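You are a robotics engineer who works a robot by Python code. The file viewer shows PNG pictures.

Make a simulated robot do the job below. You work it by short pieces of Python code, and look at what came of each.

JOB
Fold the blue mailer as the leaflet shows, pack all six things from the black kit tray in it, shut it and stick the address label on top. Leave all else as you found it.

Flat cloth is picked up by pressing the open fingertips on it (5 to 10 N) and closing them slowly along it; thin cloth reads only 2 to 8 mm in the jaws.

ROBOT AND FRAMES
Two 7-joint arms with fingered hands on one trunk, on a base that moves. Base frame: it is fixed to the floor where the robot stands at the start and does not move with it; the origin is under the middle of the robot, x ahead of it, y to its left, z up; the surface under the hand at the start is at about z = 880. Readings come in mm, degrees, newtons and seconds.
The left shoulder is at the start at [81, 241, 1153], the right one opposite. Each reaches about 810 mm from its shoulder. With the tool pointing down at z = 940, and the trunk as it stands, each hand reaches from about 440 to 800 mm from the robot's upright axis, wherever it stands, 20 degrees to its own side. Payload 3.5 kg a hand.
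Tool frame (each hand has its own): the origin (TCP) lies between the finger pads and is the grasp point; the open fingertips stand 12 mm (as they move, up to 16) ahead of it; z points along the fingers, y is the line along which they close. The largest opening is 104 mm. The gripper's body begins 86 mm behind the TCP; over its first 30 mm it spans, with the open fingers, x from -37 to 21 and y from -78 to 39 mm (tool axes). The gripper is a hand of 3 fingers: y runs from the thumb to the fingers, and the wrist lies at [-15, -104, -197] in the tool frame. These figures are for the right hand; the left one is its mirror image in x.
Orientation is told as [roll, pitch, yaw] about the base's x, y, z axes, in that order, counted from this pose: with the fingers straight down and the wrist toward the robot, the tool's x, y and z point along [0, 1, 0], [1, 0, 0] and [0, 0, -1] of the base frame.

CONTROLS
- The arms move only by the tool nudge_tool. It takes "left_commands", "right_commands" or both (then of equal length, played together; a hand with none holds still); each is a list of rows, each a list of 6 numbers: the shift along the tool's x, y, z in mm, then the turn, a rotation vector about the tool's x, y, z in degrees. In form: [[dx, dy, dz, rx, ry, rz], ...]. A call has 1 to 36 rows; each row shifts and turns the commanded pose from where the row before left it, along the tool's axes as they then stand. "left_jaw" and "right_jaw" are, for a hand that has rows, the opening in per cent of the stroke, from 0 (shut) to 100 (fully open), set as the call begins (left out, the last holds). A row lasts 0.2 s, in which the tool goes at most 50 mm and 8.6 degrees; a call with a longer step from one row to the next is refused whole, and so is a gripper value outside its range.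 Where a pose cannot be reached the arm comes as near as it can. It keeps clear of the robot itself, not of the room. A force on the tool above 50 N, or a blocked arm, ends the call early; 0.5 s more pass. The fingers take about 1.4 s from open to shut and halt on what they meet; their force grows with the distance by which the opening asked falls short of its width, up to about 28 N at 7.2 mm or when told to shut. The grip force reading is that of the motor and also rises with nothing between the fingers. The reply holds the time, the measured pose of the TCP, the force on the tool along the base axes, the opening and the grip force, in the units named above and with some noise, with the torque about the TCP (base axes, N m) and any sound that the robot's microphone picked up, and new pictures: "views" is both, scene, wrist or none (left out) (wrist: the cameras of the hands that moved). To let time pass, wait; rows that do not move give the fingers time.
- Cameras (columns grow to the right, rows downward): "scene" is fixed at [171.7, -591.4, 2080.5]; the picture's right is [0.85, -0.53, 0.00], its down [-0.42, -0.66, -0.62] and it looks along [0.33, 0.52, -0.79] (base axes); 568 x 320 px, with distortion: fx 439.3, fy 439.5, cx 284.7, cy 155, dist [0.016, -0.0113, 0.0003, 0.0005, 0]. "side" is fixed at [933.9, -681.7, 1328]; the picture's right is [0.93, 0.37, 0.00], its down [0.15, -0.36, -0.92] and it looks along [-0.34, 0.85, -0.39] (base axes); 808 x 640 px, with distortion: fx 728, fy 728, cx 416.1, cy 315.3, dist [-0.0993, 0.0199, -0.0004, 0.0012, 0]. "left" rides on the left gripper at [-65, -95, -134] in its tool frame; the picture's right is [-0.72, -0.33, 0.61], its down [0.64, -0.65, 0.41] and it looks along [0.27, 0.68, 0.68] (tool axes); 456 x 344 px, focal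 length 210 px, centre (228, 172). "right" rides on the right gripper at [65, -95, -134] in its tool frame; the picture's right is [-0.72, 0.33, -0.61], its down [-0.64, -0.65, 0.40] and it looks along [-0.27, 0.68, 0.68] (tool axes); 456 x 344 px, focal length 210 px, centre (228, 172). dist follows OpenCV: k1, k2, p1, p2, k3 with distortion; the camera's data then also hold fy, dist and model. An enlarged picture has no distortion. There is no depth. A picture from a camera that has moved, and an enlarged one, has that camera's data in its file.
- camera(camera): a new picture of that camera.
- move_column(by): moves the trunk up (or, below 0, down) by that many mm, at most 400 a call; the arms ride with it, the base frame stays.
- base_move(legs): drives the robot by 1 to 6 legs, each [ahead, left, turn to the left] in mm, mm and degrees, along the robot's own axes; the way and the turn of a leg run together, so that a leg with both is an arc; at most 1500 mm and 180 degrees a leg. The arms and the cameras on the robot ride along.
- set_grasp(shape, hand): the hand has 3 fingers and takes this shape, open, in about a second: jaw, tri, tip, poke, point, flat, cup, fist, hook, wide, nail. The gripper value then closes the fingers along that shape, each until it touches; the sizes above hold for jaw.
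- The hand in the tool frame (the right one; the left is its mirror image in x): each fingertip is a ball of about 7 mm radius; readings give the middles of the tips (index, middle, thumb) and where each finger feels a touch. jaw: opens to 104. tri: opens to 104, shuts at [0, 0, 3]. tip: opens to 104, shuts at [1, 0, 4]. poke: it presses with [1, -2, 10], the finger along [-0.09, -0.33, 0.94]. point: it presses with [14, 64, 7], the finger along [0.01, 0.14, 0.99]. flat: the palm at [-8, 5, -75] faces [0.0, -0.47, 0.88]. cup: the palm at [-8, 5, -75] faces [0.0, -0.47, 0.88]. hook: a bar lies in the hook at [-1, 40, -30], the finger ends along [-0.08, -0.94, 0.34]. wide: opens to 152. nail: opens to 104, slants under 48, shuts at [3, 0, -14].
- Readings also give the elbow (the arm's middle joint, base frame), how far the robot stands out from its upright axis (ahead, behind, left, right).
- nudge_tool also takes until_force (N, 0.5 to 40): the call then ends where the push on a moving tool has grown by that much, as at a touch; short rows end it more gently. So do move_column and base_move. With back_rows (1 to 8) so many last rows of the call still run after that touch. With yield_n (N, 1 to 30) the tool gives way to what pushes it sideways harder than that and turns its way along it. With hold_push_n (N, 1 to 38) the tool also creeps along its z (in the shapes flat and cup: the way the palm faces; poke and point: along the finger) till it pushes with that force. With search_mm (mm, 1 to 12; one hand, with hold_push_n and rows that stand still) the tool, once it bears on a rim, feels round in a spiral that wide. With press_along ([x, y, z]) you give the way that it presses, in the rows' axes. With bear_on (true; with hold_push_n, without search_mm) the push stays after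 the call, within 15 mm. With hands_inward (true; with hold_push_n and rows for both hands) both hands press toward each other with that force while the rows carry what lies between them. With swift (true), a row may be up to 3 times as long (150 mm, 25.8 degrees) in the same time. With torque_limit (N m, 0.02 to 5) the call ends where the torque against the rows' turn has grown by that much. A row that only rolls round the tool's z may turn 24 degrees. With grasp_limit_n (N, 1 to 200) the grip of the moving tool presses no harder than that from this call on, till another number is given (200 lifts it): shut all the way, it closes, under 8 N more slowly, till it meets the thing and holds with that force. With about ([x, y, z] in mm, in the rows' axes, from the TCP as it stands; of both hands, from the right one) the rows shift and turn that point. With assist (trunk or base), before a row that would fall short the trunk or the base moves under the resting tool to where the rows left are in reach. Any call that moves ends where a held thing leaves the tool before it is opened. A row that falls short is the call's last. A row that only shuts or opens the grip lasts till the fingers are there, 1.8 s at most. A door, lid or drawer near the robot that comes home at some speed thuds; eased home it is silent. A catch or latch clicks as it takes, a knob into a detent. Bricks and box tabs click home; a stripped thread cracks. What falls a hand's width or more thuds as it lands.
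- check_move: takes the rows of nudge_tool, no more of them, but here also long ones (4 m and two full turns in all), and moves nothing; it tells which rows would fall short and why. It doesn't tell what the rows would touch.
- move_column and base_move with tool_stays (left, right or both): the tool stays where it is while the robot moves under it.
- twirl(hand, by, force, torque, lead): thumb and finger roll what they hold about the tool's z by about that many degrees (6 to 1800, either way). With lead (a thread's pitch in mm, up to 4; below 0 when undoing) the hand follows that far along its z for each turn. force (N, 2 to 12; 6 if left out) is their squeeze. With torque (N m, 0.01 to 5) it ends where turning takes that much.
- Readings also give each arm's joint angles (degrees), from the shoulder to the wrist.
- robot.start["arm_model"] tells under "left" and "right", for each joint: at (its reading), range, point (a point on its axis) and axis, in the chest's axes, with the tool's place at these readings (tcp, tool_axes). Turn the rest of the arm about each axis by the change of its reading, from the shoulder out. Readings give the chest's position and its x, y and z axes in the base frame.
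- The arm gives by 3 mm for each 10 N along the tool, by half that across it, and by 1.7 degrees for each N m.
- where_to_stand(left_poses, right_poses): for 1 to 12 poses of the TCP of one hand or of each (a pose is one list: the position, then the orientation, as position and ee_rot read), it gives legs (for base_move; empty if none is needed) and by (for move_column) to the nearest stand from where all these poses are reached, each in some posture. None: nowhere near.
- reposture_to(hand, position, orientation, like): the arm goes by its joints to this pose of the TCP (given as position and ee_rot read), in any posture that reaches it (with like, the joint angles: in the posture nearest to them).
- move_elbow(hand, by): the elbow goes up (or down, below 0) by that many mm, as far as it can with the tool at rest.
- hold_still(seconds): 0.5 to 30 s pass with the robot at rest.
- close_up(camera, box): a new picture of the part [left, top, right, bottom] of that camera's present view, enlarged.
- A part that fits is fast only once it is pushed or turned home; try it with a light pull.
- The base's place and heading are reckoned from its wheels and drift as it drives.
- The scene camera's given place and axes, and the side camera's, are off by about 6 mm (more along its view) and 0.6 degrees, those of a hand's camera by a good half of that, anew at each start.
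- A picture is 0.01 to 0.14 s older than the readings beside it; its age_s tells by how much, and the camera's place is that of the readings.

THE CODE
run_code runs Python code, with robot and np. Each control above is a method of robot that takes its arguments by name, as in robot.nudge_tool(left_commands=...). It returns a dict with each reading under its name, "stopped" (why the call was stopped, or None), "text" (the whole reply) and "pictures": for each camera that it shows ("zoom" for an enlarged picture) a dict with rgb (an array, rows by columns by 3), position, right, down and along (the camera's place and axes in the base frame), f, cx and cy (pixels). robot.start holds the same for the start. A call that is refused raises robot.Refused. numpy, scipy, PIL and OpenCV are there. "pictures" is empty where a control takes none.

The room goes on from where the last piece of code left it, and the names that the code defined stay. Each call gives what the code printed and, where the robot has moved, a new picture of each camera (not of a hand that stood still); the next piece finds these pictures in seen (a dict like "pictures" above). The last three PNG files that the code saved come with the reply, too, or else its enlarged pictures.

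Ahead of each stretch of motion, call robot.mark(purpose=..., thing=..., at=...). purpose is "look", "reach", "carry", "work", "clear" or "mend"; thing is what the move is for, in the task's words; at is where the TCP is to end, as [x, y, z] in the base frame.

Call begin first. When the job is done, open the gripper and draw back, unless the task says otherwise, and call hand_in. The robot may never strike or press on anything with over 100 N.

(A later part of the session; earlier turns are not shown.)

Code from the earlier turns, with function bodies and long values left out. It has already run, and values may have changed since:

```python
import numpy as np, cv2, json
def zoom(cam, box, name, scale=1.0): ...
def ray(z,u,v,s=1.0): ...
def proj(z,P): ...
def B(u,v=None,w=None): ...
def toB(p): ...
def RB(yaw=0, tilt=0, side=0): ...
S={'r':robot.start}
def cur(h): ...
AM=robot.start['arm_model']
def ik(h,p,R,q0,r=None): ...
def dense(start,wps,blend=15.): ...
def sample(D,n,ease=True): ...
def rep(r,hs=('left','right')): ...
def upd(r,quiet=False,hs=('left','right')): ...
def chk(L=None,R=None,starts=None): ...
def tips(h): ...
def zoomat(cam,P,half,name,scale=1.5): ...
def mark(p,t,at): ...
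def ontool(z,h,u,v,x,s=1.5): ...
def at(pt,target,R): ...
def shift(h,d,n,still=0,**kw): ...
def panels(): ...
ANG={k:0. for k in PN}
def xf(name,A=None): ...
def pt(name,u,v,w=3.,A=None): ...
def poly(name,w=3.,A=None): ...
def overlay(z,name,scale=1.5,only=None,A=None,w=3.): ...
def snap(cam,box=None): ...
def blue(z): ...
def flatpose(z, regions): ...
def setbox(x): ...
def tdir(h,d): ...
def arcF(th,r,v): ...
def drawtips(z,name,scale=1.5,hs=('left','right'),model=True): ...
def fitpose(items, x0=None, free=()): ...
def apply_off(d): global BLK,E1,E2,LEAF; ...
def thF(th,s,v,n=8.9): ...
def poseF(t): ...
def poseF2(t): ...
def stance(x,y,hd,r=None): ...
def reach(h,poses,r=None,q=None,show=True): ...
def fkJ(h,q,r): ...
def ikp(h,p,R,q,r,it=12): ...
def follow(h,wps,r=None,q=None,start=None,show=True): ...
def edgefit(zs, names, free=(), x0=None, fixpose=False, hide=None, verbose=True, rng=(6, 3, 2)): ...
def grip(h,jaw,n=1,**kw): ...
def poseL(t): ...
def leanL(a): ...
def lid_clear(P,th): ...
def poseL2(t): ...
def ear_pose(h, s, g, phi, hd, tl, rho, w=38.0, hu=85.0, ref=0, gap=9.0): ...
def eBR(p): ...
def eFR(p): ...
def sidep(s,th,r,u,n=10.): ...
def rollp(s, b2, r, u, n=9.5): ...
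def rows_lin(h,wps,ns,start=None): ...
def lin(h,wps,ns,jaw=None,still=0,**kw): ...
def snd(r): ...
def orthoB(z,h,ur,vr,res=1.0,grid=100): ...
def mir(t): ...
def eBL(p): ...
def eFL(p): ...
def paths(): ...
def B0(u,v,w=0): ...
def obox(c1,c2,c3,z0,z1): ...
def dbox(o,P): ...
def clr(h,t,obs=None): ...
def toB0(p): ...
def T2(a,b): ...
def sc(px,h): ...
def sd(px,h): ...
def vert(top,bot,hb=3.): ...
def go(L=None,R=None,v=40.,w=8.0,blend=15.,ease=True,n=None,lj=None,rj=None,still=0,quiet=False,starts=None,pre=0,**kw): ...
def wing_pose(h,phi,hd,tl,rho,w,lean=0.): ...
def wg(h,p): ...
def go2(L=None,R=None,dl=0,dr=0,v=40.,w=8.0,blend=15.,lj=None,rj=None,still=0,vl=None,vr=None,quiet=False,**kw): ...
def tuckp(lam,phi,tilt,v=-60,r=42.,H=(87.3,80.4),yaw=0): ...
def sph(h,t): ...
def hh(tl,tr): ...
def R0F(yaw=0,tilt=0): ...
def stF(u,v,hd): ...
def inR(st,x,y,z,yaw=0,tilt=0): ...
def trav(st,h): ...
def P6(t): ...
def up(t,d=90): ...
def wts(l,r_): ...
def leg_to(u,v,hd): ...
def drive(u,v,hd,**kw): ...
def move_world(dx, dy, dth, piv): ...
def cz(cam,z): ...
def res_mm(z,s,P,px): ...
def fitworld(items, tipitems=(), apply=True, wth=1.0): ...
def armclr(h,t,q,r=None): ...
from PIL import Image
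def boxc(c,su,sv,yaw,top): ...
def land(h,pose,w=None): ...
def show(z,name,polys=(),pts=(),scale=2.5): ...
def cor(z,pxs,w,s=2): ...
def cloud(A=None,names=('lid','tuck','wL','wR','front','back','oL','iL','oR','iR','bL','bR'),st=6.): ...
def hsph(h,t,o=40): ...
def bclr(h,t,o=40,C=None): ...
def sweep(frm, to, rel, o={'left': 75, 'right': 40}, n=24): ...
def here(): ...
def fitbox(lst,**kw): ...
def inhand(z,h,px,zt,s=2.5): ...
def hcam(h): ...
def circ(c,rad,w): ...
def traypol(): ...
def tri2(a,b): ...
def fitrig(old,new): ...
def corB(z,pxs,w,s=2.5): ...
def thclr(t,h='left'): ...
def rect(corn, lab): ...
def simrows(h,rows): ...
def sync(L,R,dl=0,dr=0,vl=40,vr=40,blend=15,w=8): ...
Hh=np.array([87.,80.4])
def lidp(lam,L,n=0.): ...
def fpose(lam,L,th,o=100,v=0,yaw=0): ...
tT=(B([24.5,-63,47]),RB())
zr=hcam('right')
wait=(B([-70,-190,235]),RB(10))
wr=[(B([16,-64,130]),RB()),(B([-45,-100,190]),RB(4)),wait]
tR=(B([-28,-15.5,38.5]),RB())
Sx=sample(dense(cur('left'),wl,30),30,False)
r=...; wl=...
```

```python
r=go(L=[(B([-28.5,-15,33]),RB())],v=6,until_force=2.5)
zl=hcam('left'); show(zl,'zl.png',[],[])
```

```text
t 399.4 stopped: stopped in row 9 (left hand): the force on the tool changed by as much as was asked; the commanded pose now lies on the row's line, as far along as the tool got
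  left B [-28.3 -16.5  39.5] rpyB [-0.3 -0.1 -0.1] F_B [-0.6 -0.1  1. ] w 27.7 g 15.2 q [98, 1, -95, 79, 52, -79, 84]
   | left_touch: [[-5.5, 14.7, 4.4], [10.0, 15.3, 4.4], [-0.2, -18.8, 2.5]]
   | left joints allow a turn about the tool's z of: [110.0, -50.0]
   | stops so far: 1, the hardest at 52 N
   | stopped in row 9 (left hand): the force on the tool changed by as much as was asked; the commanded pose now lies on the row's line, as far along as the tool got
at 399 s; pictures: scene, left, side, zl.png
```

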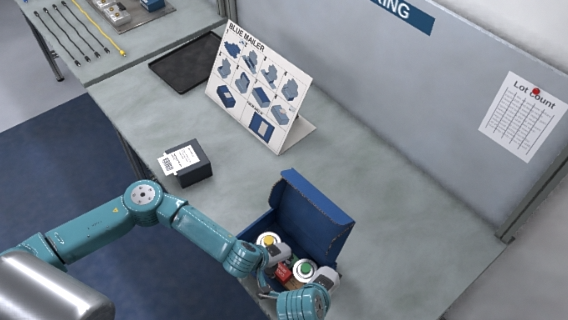

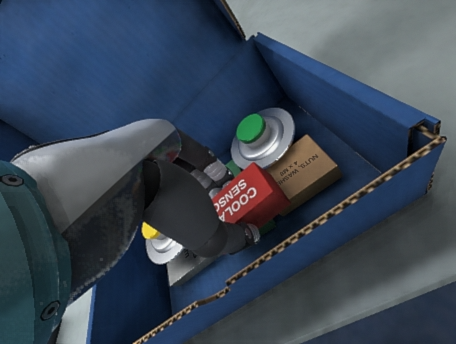

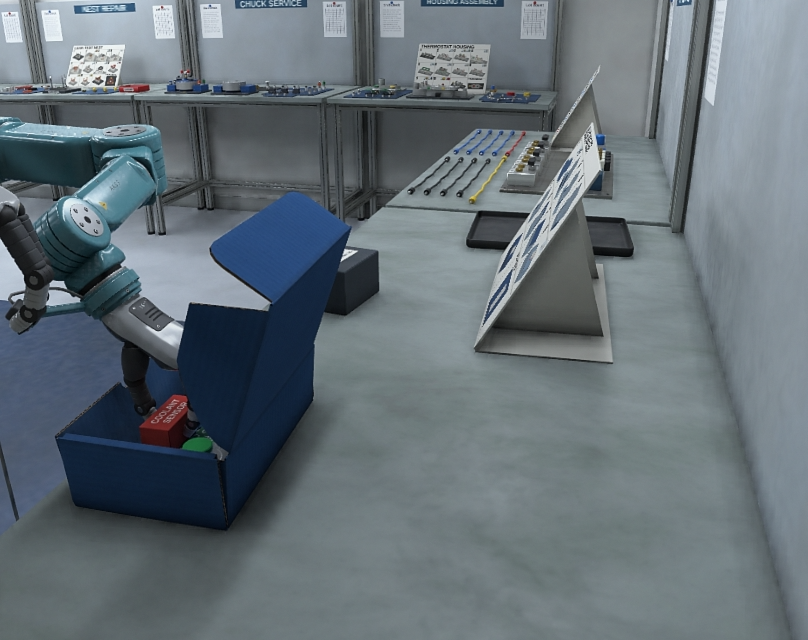

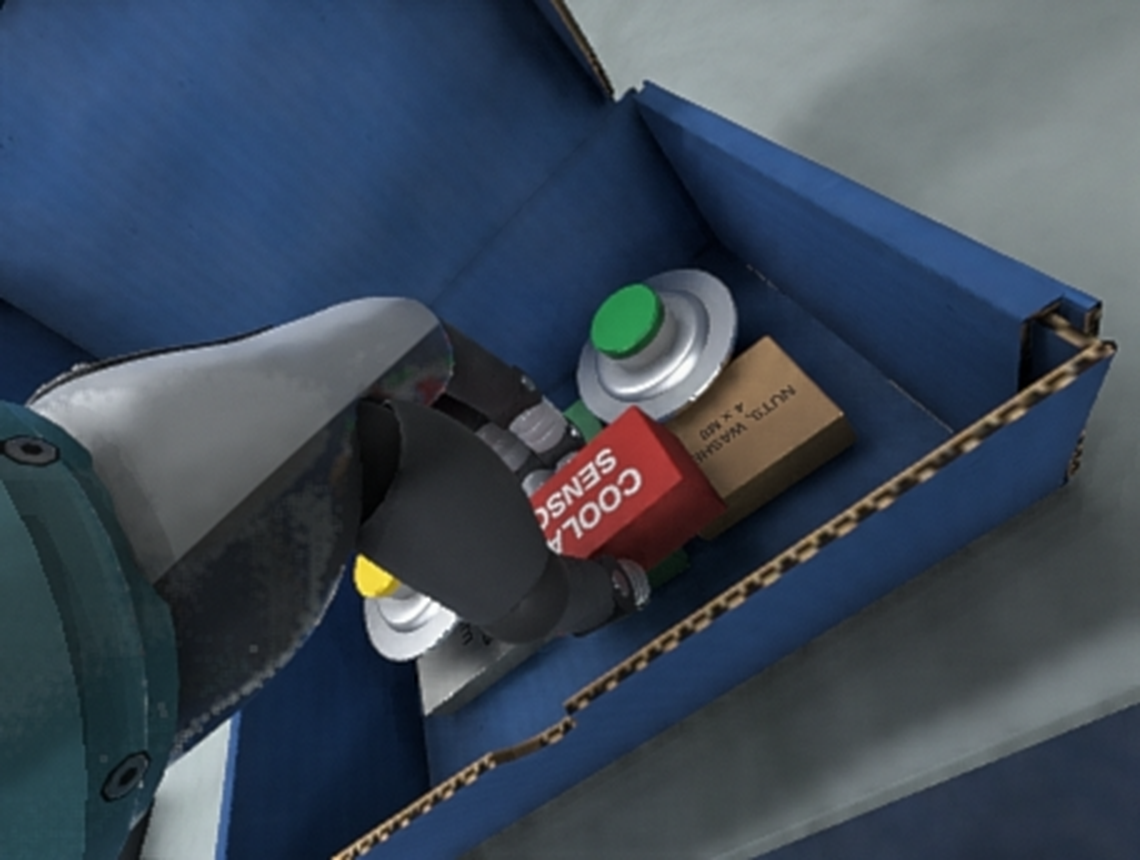

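```python
wl=[(B([-29,-16,135]),RB()),(B([-130,225,140]),RB(-2))]
follow('left',wl)
mark('clear','red box',wl[-1][0])
r=go(L=wl,v=38,blend=28,lj=28,pre=2)
zl=hcam('left'); overlay(zl,'zl.png',2.5,only=['lid','tuck','wL','wR','front'])
zc=zoomat('scene',B([0,0,60]),85,'zc.png',2.0)
zs=zoomat('side',B([-20,50,150]),230,'zs.png',1.5); drawtips(zs,'zs.png',1.5)
```

```text
left [109, 1, -89, 78, 62, -85, 79] err 0.0 margin 24 elbowB [-218.  265.  315.]
   left [115, 52, -92, 131, 67, -84, 79] err 0.0 margin 13 elbowB [-310.  513.  322.]
t 403.7 stopped: None
  left B [-130.1  226.2  141.5] rpyB [ 0.3  0.1 -1.8] F_B [-0.5  0.2  0.1] w 40.8 g 0.0 q [108, 52, -83, 131, 66, -89, 77]
   | left joints allow a turn about the tool's z of: [230.0, -130.0]
   | stops so far: 1, the hardest at 52 N
at 404 s; pictures: scene, left, side, zl.png, zc.png, zs.png
```

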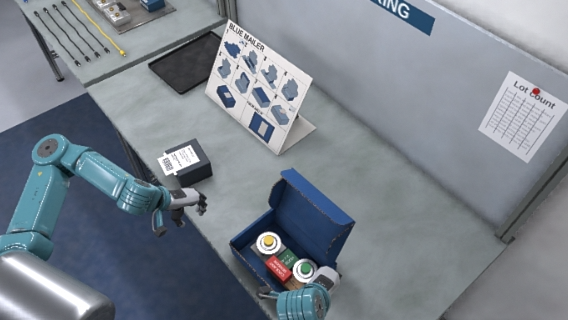

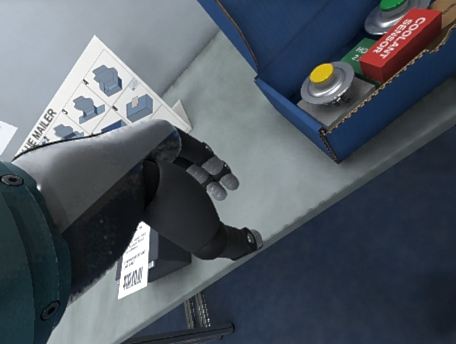

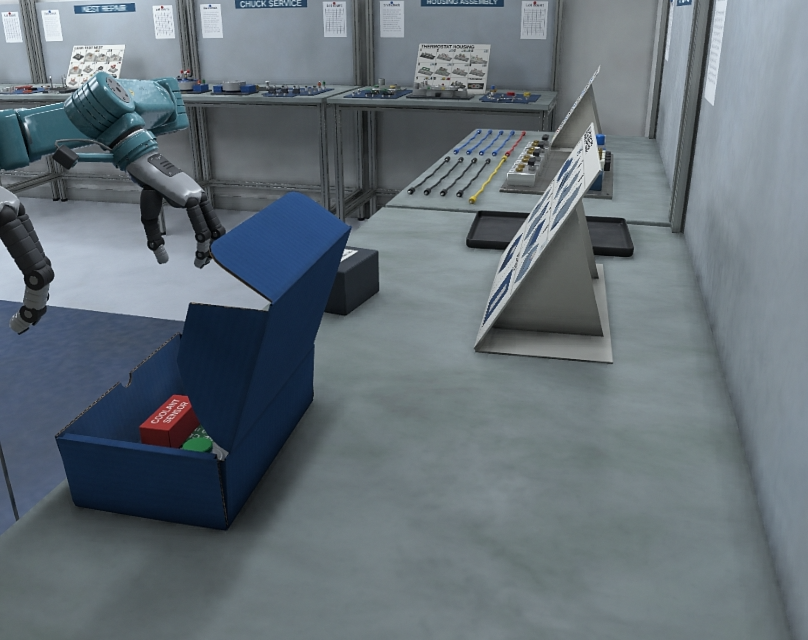

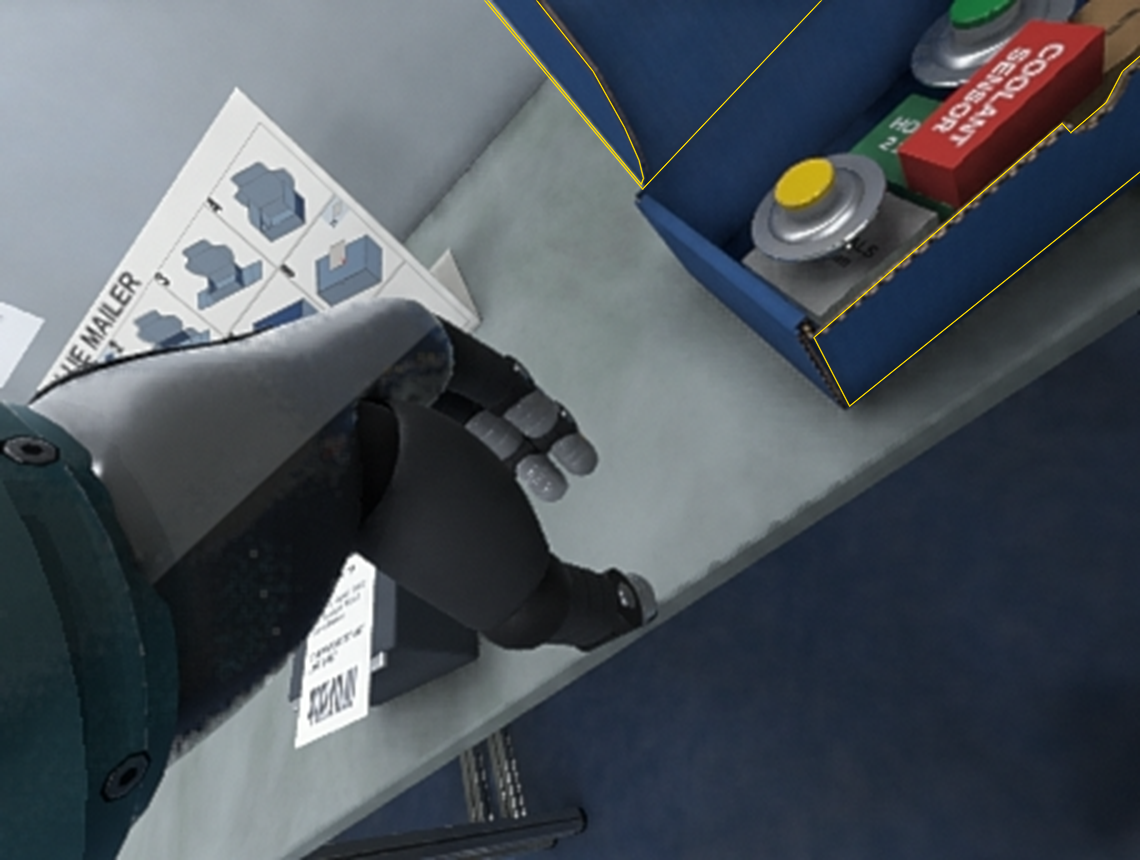

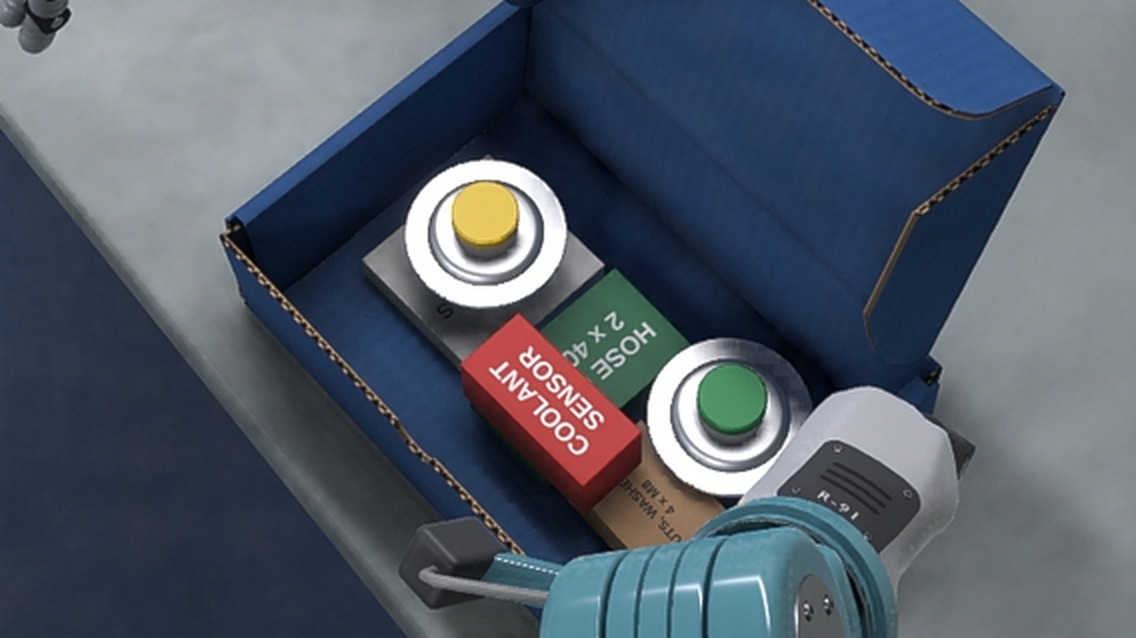

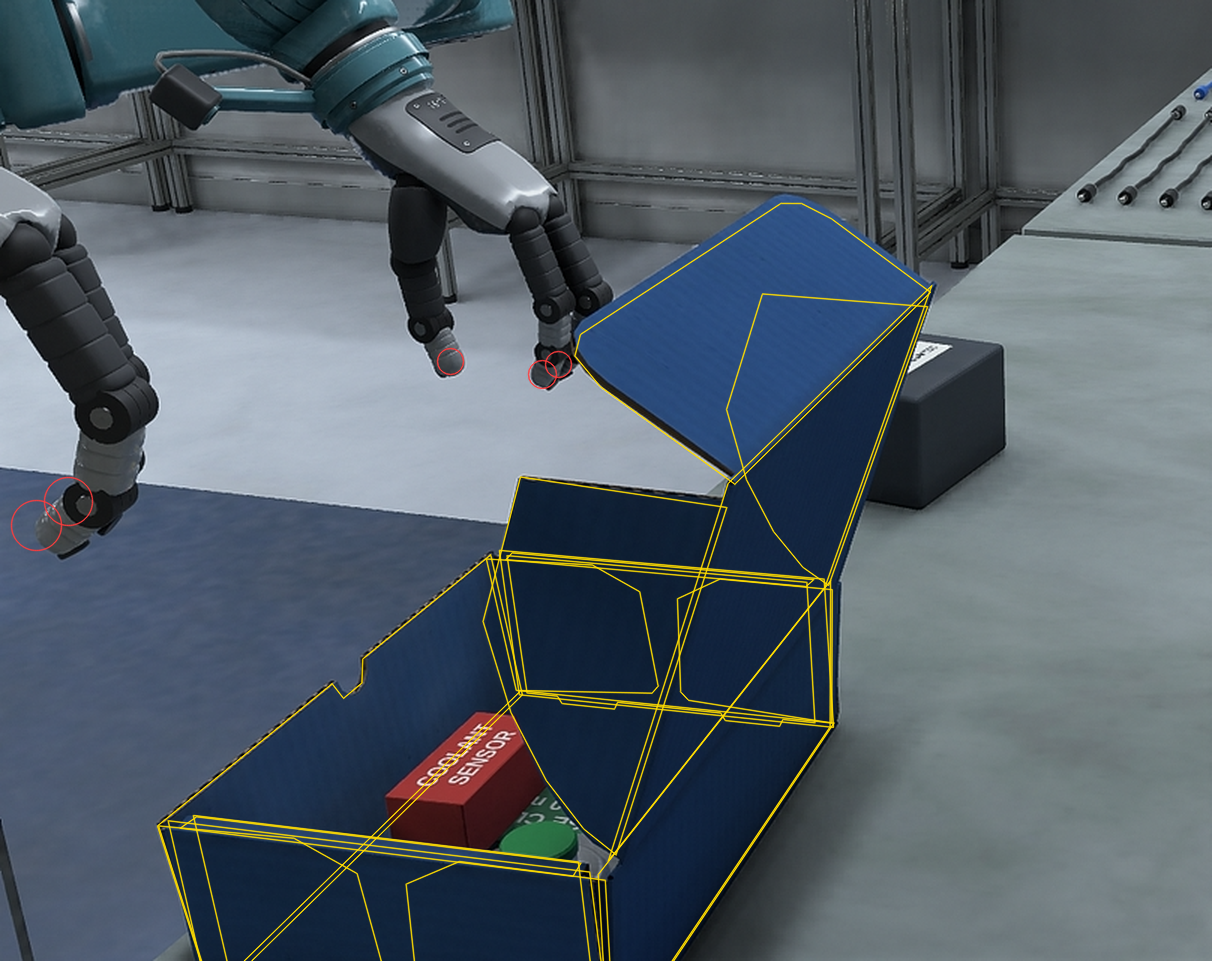

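```python
def inhandx(z,h,px,x,s=1.5):
    p,R=cur(h); o,d=ray(z,*px,s); o=(o-p)@R; d=d@R; return np.round(o+d*(x-o[0])/d[0])
for nm,px,x in [('thumb tip',(449,362),0),('thumb IP',(421,329),-9),('thumb IP outer',(408,327),0),('thumb MP outer',(388,255),0),('thumb MP inner',(438,262),0),('thenar inner',(446,210),0),('thumb base outer',(392,185),0),
   ('palm a',(449,205),-10),('palm b',(480,228),-10),('palm c',(508,232),-12),('index MCP',(526,225),-14),('index PIP',(547,308),-14),('index DIP',(548,357),-12),('index tip',(541,375),-6),('mid PIP outer',(613,297),11),('mid MCP outer',(563,195),15),('dorsal',(500,143),15),('wrist ring low',(342,135),-20),('camera low',(195,132),-65),('camera centre',(187,98),-65)]:
    print(nm,inhandx(zs,'left',px,x))
print(S['r']['left_fingertips'],S['r']['right_fingertips'])
print(AM['right']['range'])
```

```text
thumb tip [  0. -29.   4.]
thumb IP [ -9. -37. -17.]
thumb IP outer [  0. -51. -14.]
thumb MP outer [  0. -56. -53.]
thumb MP inner [  0. -27. -51.]
thenar inner [  0. -18. -79.]
thumb base outer [  0. -47. -91.]
palm a [-10. -10. -85.]
palm b [-10.   6. -74.]
palm c [-12.  23. -73.]
index MCP [-14.  35. -78.]
index PIP [-14.  41. -35.]
index DIP [-12.  37.  -8.]
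index tip [-6. 28.  4.]
mid PIP outer [ 11.  65. -36.]
mid MCP outer [ 15.  41. -87.]
dorsal [  15.    8. -112.]
wrist ring low [ -20.  -57. -120.]
camera low [ -65. -105. -128.]
camera centre [ -65. -106. -144.]
[[-5.7, 28.3, 4.4], [10.4, 28.8, 3.9], [0.3, -28.4, 3.3]] [[5.6, 27.8, 3.7], [-10.7, 27.1, 4.4], [0.8, -29.0, 2.8]]
[[-66.0, 170.0], [-23.0, 147.0], [-147.0, 147.0], [2.0, 144.0], [-164.0, 164.0], [-115.0, 115.0], [-172.0, 172.0]]
at 404 s; pictures: none, as the robot has not moved
```

```python
def hprof(o):
    y=o/2+7.4; k=(y-28)/31.5
    f=[(y,3.7,7.4),(37+27*k,-8-4*k,8.5),(46+12*k,-35-4*k,10.5),(40+7*k,-56,10),(35,-76,12),(14,-92,19),(-10,-105,20)]
    t=[(-y,3,7.4),(-40-21*k,-16-2*k,10),(-41-15*k,-35,11),(-41-8*k,-53,15),(-34-3*k,-80,17),(-25,-100,22)]
    return np.array(f),np.array(t)
def segd(P,a,b):
    d=b-a; s=np.clip(((P-a)@d)/(d@d),0,1); return np.linalg.norm(P-(a+s[:,None]*d),axis=1)
def chain(lam,phi,H=None):
    H=Hh if H is None else H; a=np.radians(lam); E=H+158.5*np.array([-np.cos(a),np.sin(a)]); b=np.radians(phi-lam); return H,E,E+70*np.array([-np.cos(b),-np.sin(b)])
def prof_at(t,o):
    out=[]
    for A_ in hprof(o):
        P=toB(t[0]+np.c_[np.zeros(len(A_)),A_[:,:2]]@t[1].T)[:,[0,2]]; out.append((P,A_[:,2]))
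    return out
def chk(t,o,lam,phi=76):
    H,E,T=chain(lam,phi); (Pf,rf),(Pt,rt)=prof_at(t,o)
    g=lambda P,r,a,b:np.round(segd(P,a,b)-r-1.5).astype(int).tolist()
    b=(T-E)/70
    print('lam %.0f phi %.0f TCP'%(lam,phi),np.round(toB(t[0])[[0,2]]),'tip',np.round(T),'f-lid',g(Pf,rf,H,E),'f-tuck',min(g(Pf,rf,E,T)),'th-tuck',g(Pt,rt,E,T),'r %.0f'%((Pt[0]-E)@b),'th-wall',min(g(Pt,rt,np.array([-82,0.]),np.array([-88,78.]))))
def fpose(lam,L,th,o=104,v=0,yaw=0,n=8.9):
    f=lidp(lam,L,n); R=RB(yaw,th); return (B([f[0],v,f[1]])-R@np.array([0,o/2+7.4,3.7]),R)
chk(fpose(111,138,0,n=19),104,111)
pa=[(111,138,0),(100,138,0),(85,138,-1),(70,138,-3),(58,135,-5),(48,122,-6),(40,104,-5),(34,88,-3),(31,80,-1)]
for lam,L,th in pa: chk(fpose(lam,L,th),104,lam)
```

```text
lam 111 phi 76 TCP [ 95. 206.] tip [ 86. 269.] f-lid [10, 8, 7, 22, 42, 58, 80] f-tuck 7 th-tuck [74, 57, 42, 25, 15, 18] r 74 th-wall 167
lam 111 phi 76 TCP [ 85. 210.] tip [ 86. 269.] f-lid [0, -3, 8, 28, 48, 65, 89] f-tuck -1 th-tuck [78, 63, 49, 34, 25, 25] r 84 th-wall 163
lam 100 phi 76 TCP [ 60. 218.] tip [ 51. 265.] f-lid [0, 1, 9, 27, 48, 64, 87] f-tuck 1 th-tuck [61, 47, 35, 23, 25, 32] r 95 th-wall 155
lam 85 phi 76 TCP [ 25. 223.] tip [  4. 249.] f-lid [0, 5, 13, 29, 48, 63, 85] f-tuck 6 th-tuck [39, 29, 24, 23, 38, 51] r 104 th-wall 144
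lam 70 phi 76 TCP [-11. 220.] tip [-37. 222.] f-lid [0, 9, 19, 33, 51, 65, 86] f-tuck 11 th-tuck [25, 28, 33, 41, 62, 74] r 104 th-wall 134
lam 58 phi 76 TCP [-36. 208.] tip [-64. 193.] f-lid [0, 12, 23, 36, 53, 65, 85] f-tuck 16 th-tuck [27, 38, 48, 57, 76, 84] r 95 th-wall 124
lam 48 phi 76 TCP [-47. 187.] tip [-81. 165.] f-lid [0, 14, 28, 35, 49, 58, 76] f-tuck 28 th-tuck [26, 41, 51, 58, 72, 77] r 81 th-wall 105
lam 40 phi 76 TCP [-46. 163.] tip [-91. 141.] f-lid [0, 14, 31, 39, 48, 51, 65] f-tuck 40 th-tuck [19, 33, 42, 47, 57, 63] r 67 th-wall 80
lam 34 phi 76 TCP [-40. 144.] tip [-96. 122.] f-lid [0, 15, 33, 42, 51, 49, 59] f-tuck 49 th-tuck [9, 23, 30, 34, 45, 54] r 58 th-wall 58
lam 31 phi 76 TCP [-36. 134.] tip [-98. 113.] f-lid [0, 15, 33, 43, 52, 49, 56] f-tuck 49 th-tuck [3, 16, 23, 27, 39, 50] r 54 th-wall 46
at 404 s; pictures: none, as the robot has not moved
```

```python
t0=fpose(111,142,0,n=20.5)
u0,_,w0=toB(t0[0])
wr=[(B([u0,-182,w0+6]),RB()),t0]
follow('right',wr); Sx=sample(dense(cur('right'),wr,22),24,False)
print([bclr('right',t,104)[0] for t in Sx],min(hh(cur('left'),t)[0] for t in Sx)); print(np.round([toB(t[0]) for t in Sx[::2]]).tolist())
chk(t0,104,111)
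```

```text
right [111, 26, -79, 56, 72, -75, 28] err 0.0 margin 31 elbowB [-253. -300.  327.]
   right [112, 0, -82, 41, 68, -76, 40] err 0.0 margin 23 elbowB [-232. -166.  337.]
[79, 69, 62, 56, 53, 53, 52, 51, 51, 49, 44, 38, 28, 17, 6, 3, 3, 3, 3, 3, 4, 4, 4, 3] 186
[[-54.0, -188.0, 235.0], [-25.0, -187.0, 231.0], [4.0, -186.0, 227.0], [33.0, -185.0, 224.0], [61.0, -183.0, 220.0], [85.0, -177.0, 217.0], [96.0, -158.0, 215.0], [98.0, -131.0, 214.0], [98.0, -102.0, 213.0], [98.0, -73.0, 212.0], [98.0, -44.0, 211.0], [98.0, -15.0, 210.0]]
lam 111 phi 76 TCP [ 98. 209.] tip [ 86. 269.] f-lid [12, 9, 11, 25, 45, 59, 81] f-tuck 9 th-tuck [70, 53, 38, 22, 15, 20] r 74 th-wall 171
at 404 s; pictures: none, as the robot has not moved
```

```python
mark('reach','lid of the mailer',t0[0])
r=go(R=wr,v=30,blend=22,rj=100,grasp_limit_n=200)
def sideview(name='zs.png',P=(0,-40,150),half=250,only=('lid','tuck','wR','front','back','oR')):
    z=zoomat('side',B(list(P)),half,name,1.5); overlay(z,name,1.5,only=list(only),w=1.5)
    im=np.array(Image.open(name))
    for h in('right',):
        for t in tips(h):
            uv=(proj(z,t)[0]+0.5)*1.5-0.5; rr=7.4*z['f']*1.5/((t-z['position'])@z['along']); cv2.circle(im,(int(uv[0]),int(uv[1])),int(rr),(255,60,60),1,cv2.LINE_AA)
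    Image.fromarray(im).save(name); return z
zs=sideview(P=(60,-20,210),half=200)
```

```text
t 407.0 stopped: None
  right B [ 96.8  -0.9 207.8] rpyB [-0.2  0.1  0. ] F_B [ 0.4 -0.3 -0.4] w 97.2 g 0.0 q [113, 1, -84, 41, 70, -75, 40]
   | right joints allow a turn about the tool's z of: [20.0, -40.0]
   | stops so far: 1, the hardest at 52 N
at 408 s; pictures: scene, right, side, zs.png
```

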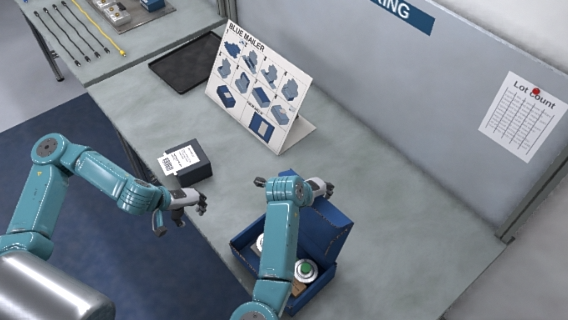

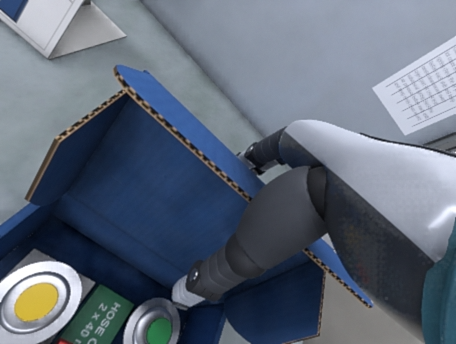

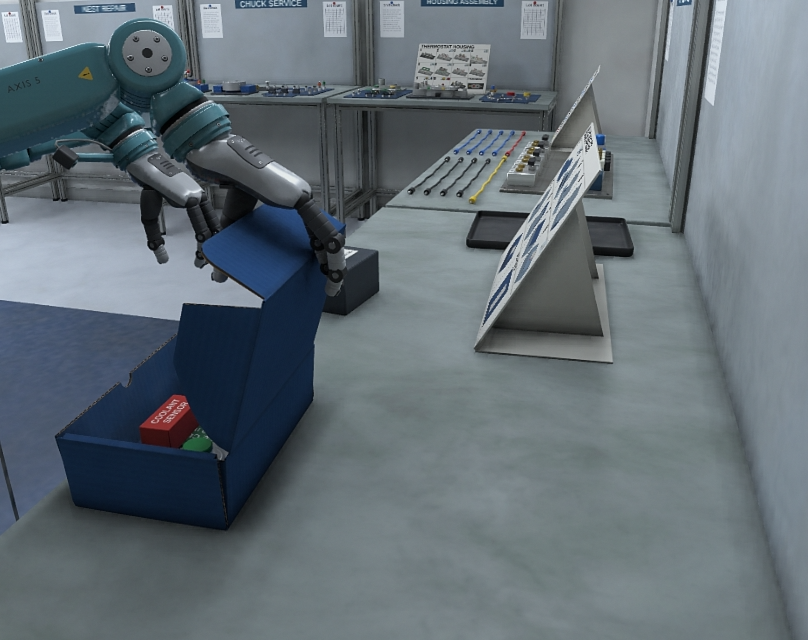

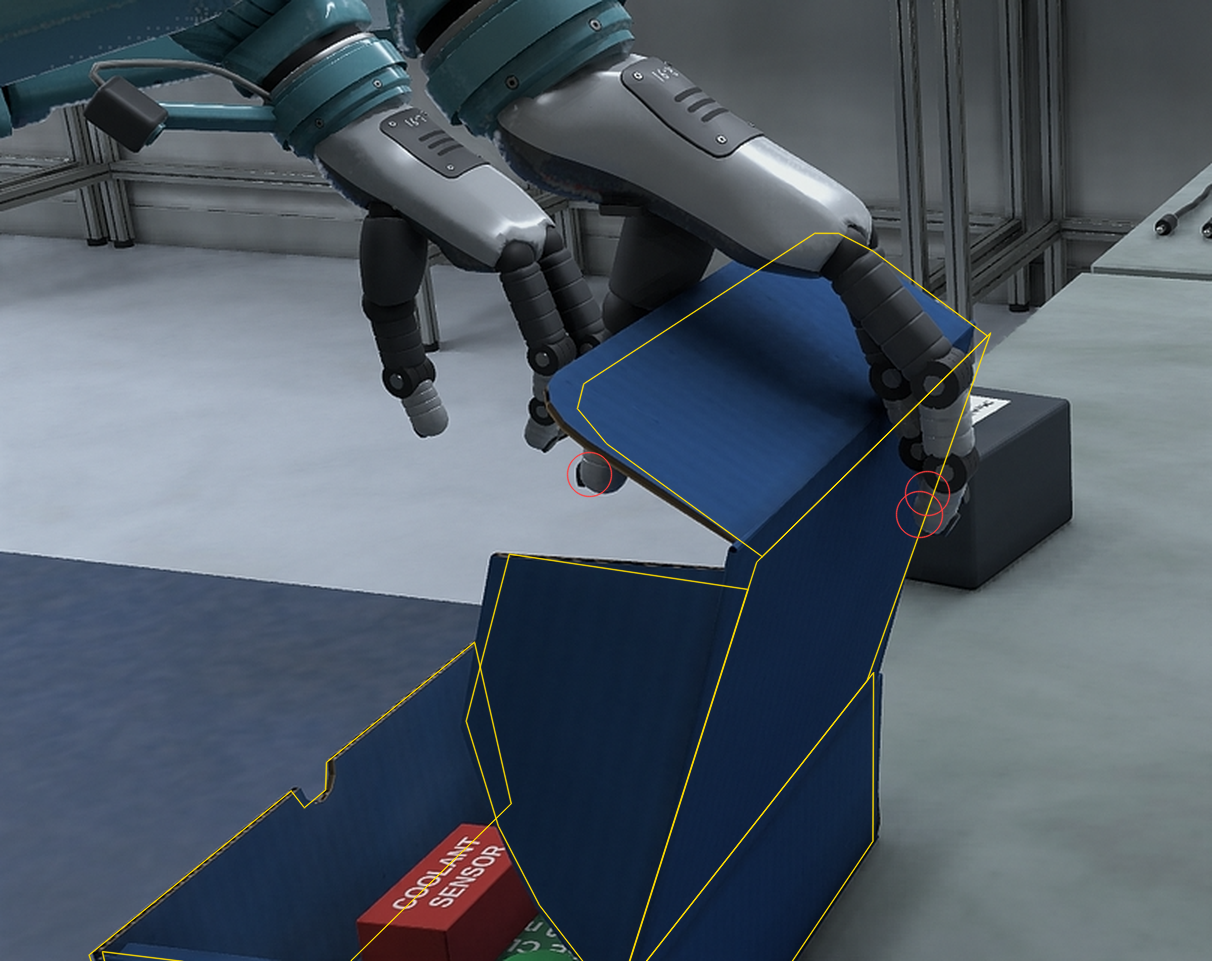

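```python
pa=[(108,142,0),(98,141,0),(85,140,-1),(70,139,-3),(58,135,-5),(48,122,-6)]
wr=[fpose(*x) for x in pa]
follow('right',wr)
mark('work','shut the lid',B([-100,0,90]))
r=go(R=wr,v=12,blend=8,still=2)
zs=sideview(P=(0,-40,140),half=220)
```

```text
right [114, 5, -84, 51, 70, -78, 46] err 0.0 margin 28 elbowB [-232. -189.  343.]
   right [115, 9, -84, 61, 70, -81, 51] err 0.0 margin 32 elbowB [-235. -211.  348.]
   right [116, 13, -84, 72, 71, -84, 57] err 0.0 margin 31 elbowB [-239. -232.  353.]
   right [117, 17, -84, 81, 74, -87, 63] err 0.0 margin 28 elbowB [-243. -249.  356.]
   right [117, 19, -85, 87, 76, -88, 67] err 0.0 margin 27 elbowB [-246. -260.  355.]
   right [115, 20, -86, 91, 75, -88, 70] err 0.0 margin 27 elbowB [-245. -266.  347.]
t 412.7 stopped: None
  right B [-45.4   0.7 188.4] rpyB [-0.   5.7 -0.3] F_B [ 1.3 -0.3  2.3] w 95.4 g 0.2 q [111, 19, -81, 91, 71, -92, 69]
   | left_mean force: [0.06, 0.36, -0.12]
   | right_mean force: [1.22, 0.18, 2.11]
   | right_touch: [[6.0, 54.1, 5.8], [-11.8, 55.6, 8.0], -]
   | right joints allow a turn about the tool's z of: [80.0, -110.0]
   | heard: click, click
   | stops so far: 1, the hardest at 52 N
at 413 s; pictures: scene, right, side, zs.png
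```

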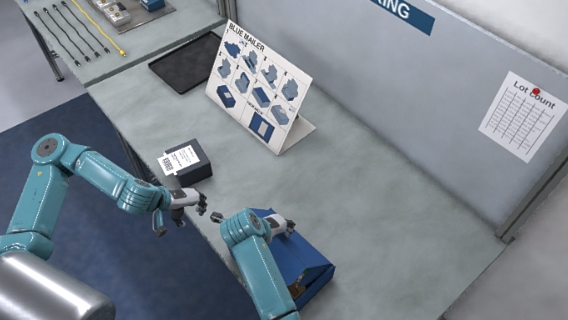

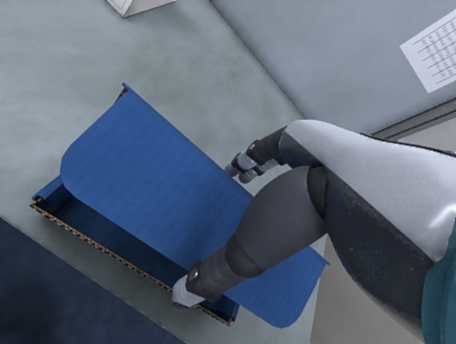

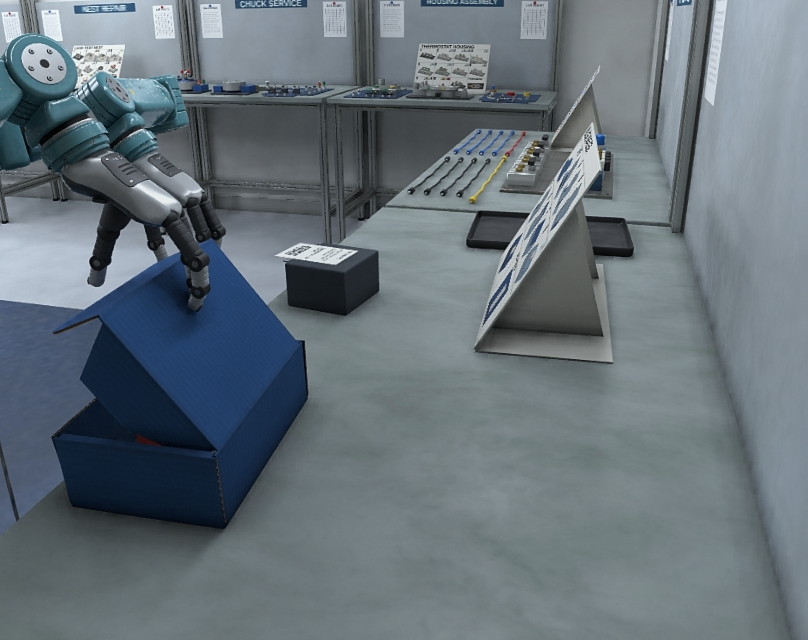

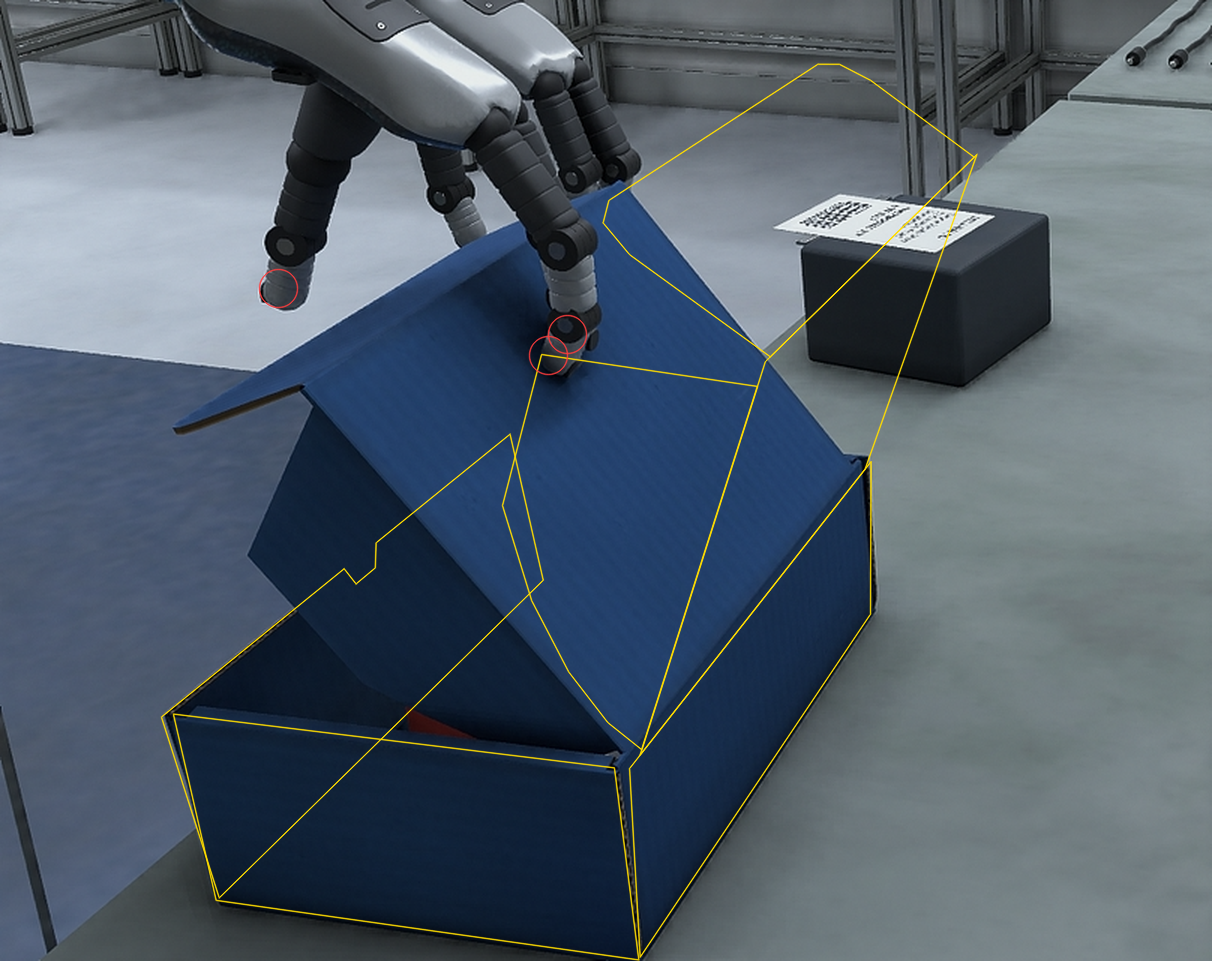

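```python
ANG.update(back=90,lid=42)
zr=hcam('right'); overlay(zr,'zr.png',2.5,only=['lid','tuck','front','oL','bL','oR'],w=1.5)
zl=cz('left',zoom('left',[215,0,456,182],'zl0.png',2.5)); overlay(zl,'zl.png',2.5,only=['lid','tuck','front','oL','bL','wL','back'],w=1.5)
zs=sideview(P=(0,-40,110),half=180)
```

```text
at 418 s; pictures: zl0.png, zl.png, zs.png
```

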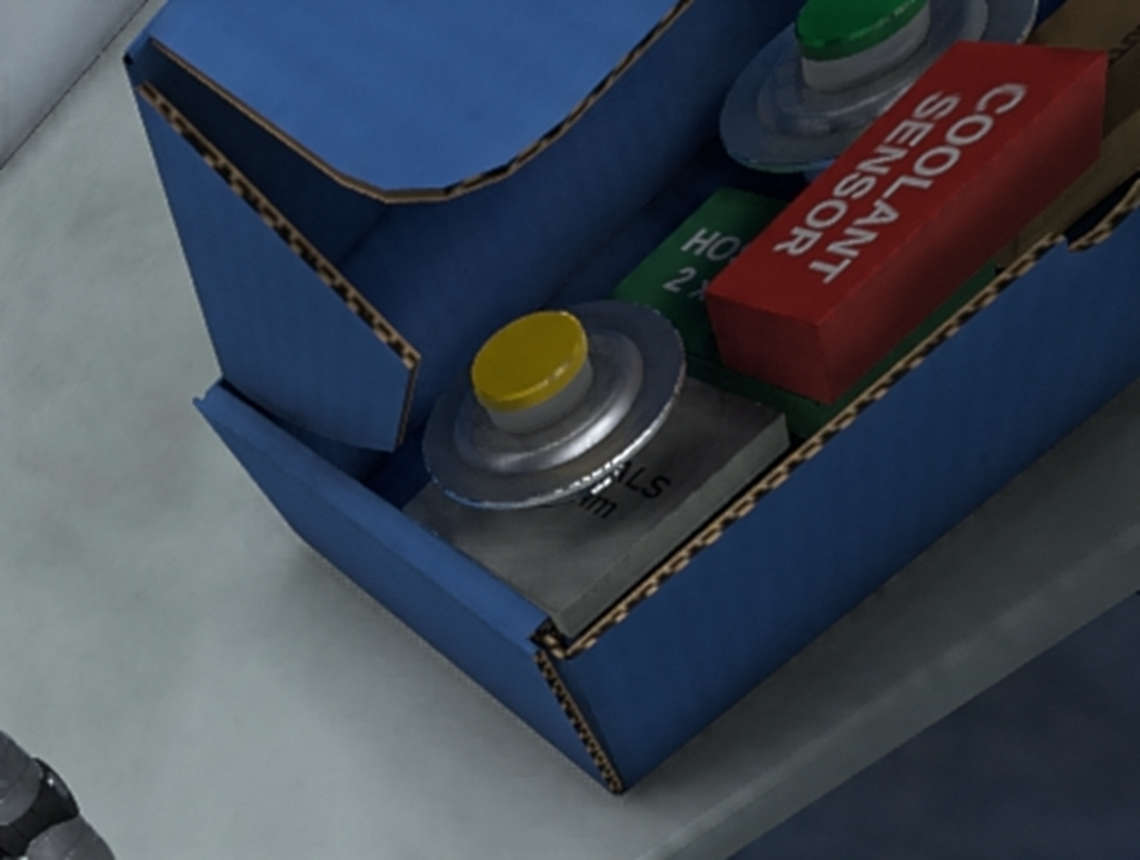

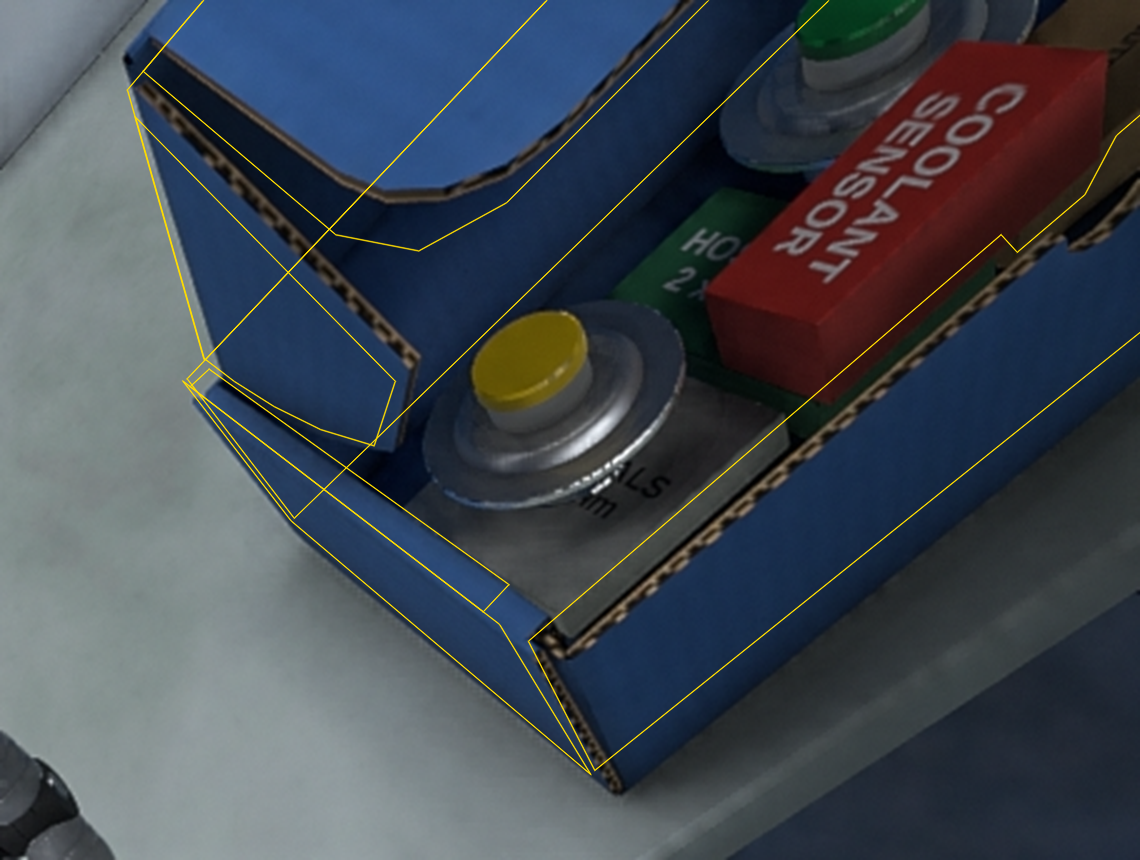

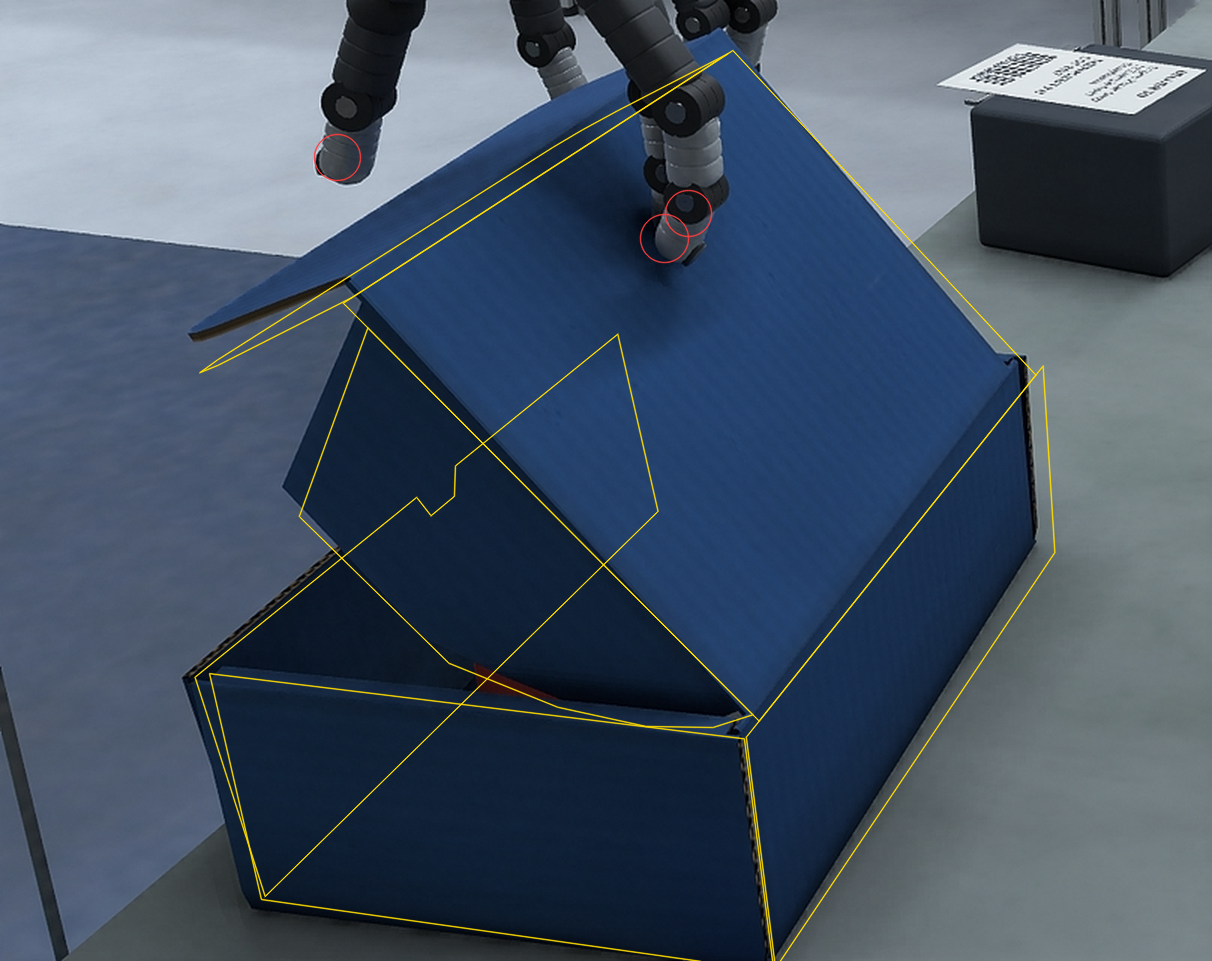

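View zr.png

```text
The path zr.png is not an absolute path, it should start with `/`. Maybe you meant /zr.png?
```

```python
zr=cz('right',zoom('right',[15,70,345,344],'zr0.png',2.5)); overlay(zr,'zr.png',2.5,only=['lid','tuck','front','oL','bL','oR'],w=1.5)
```

```text
at 420 s; pictures: zr0.png, zr.png
```

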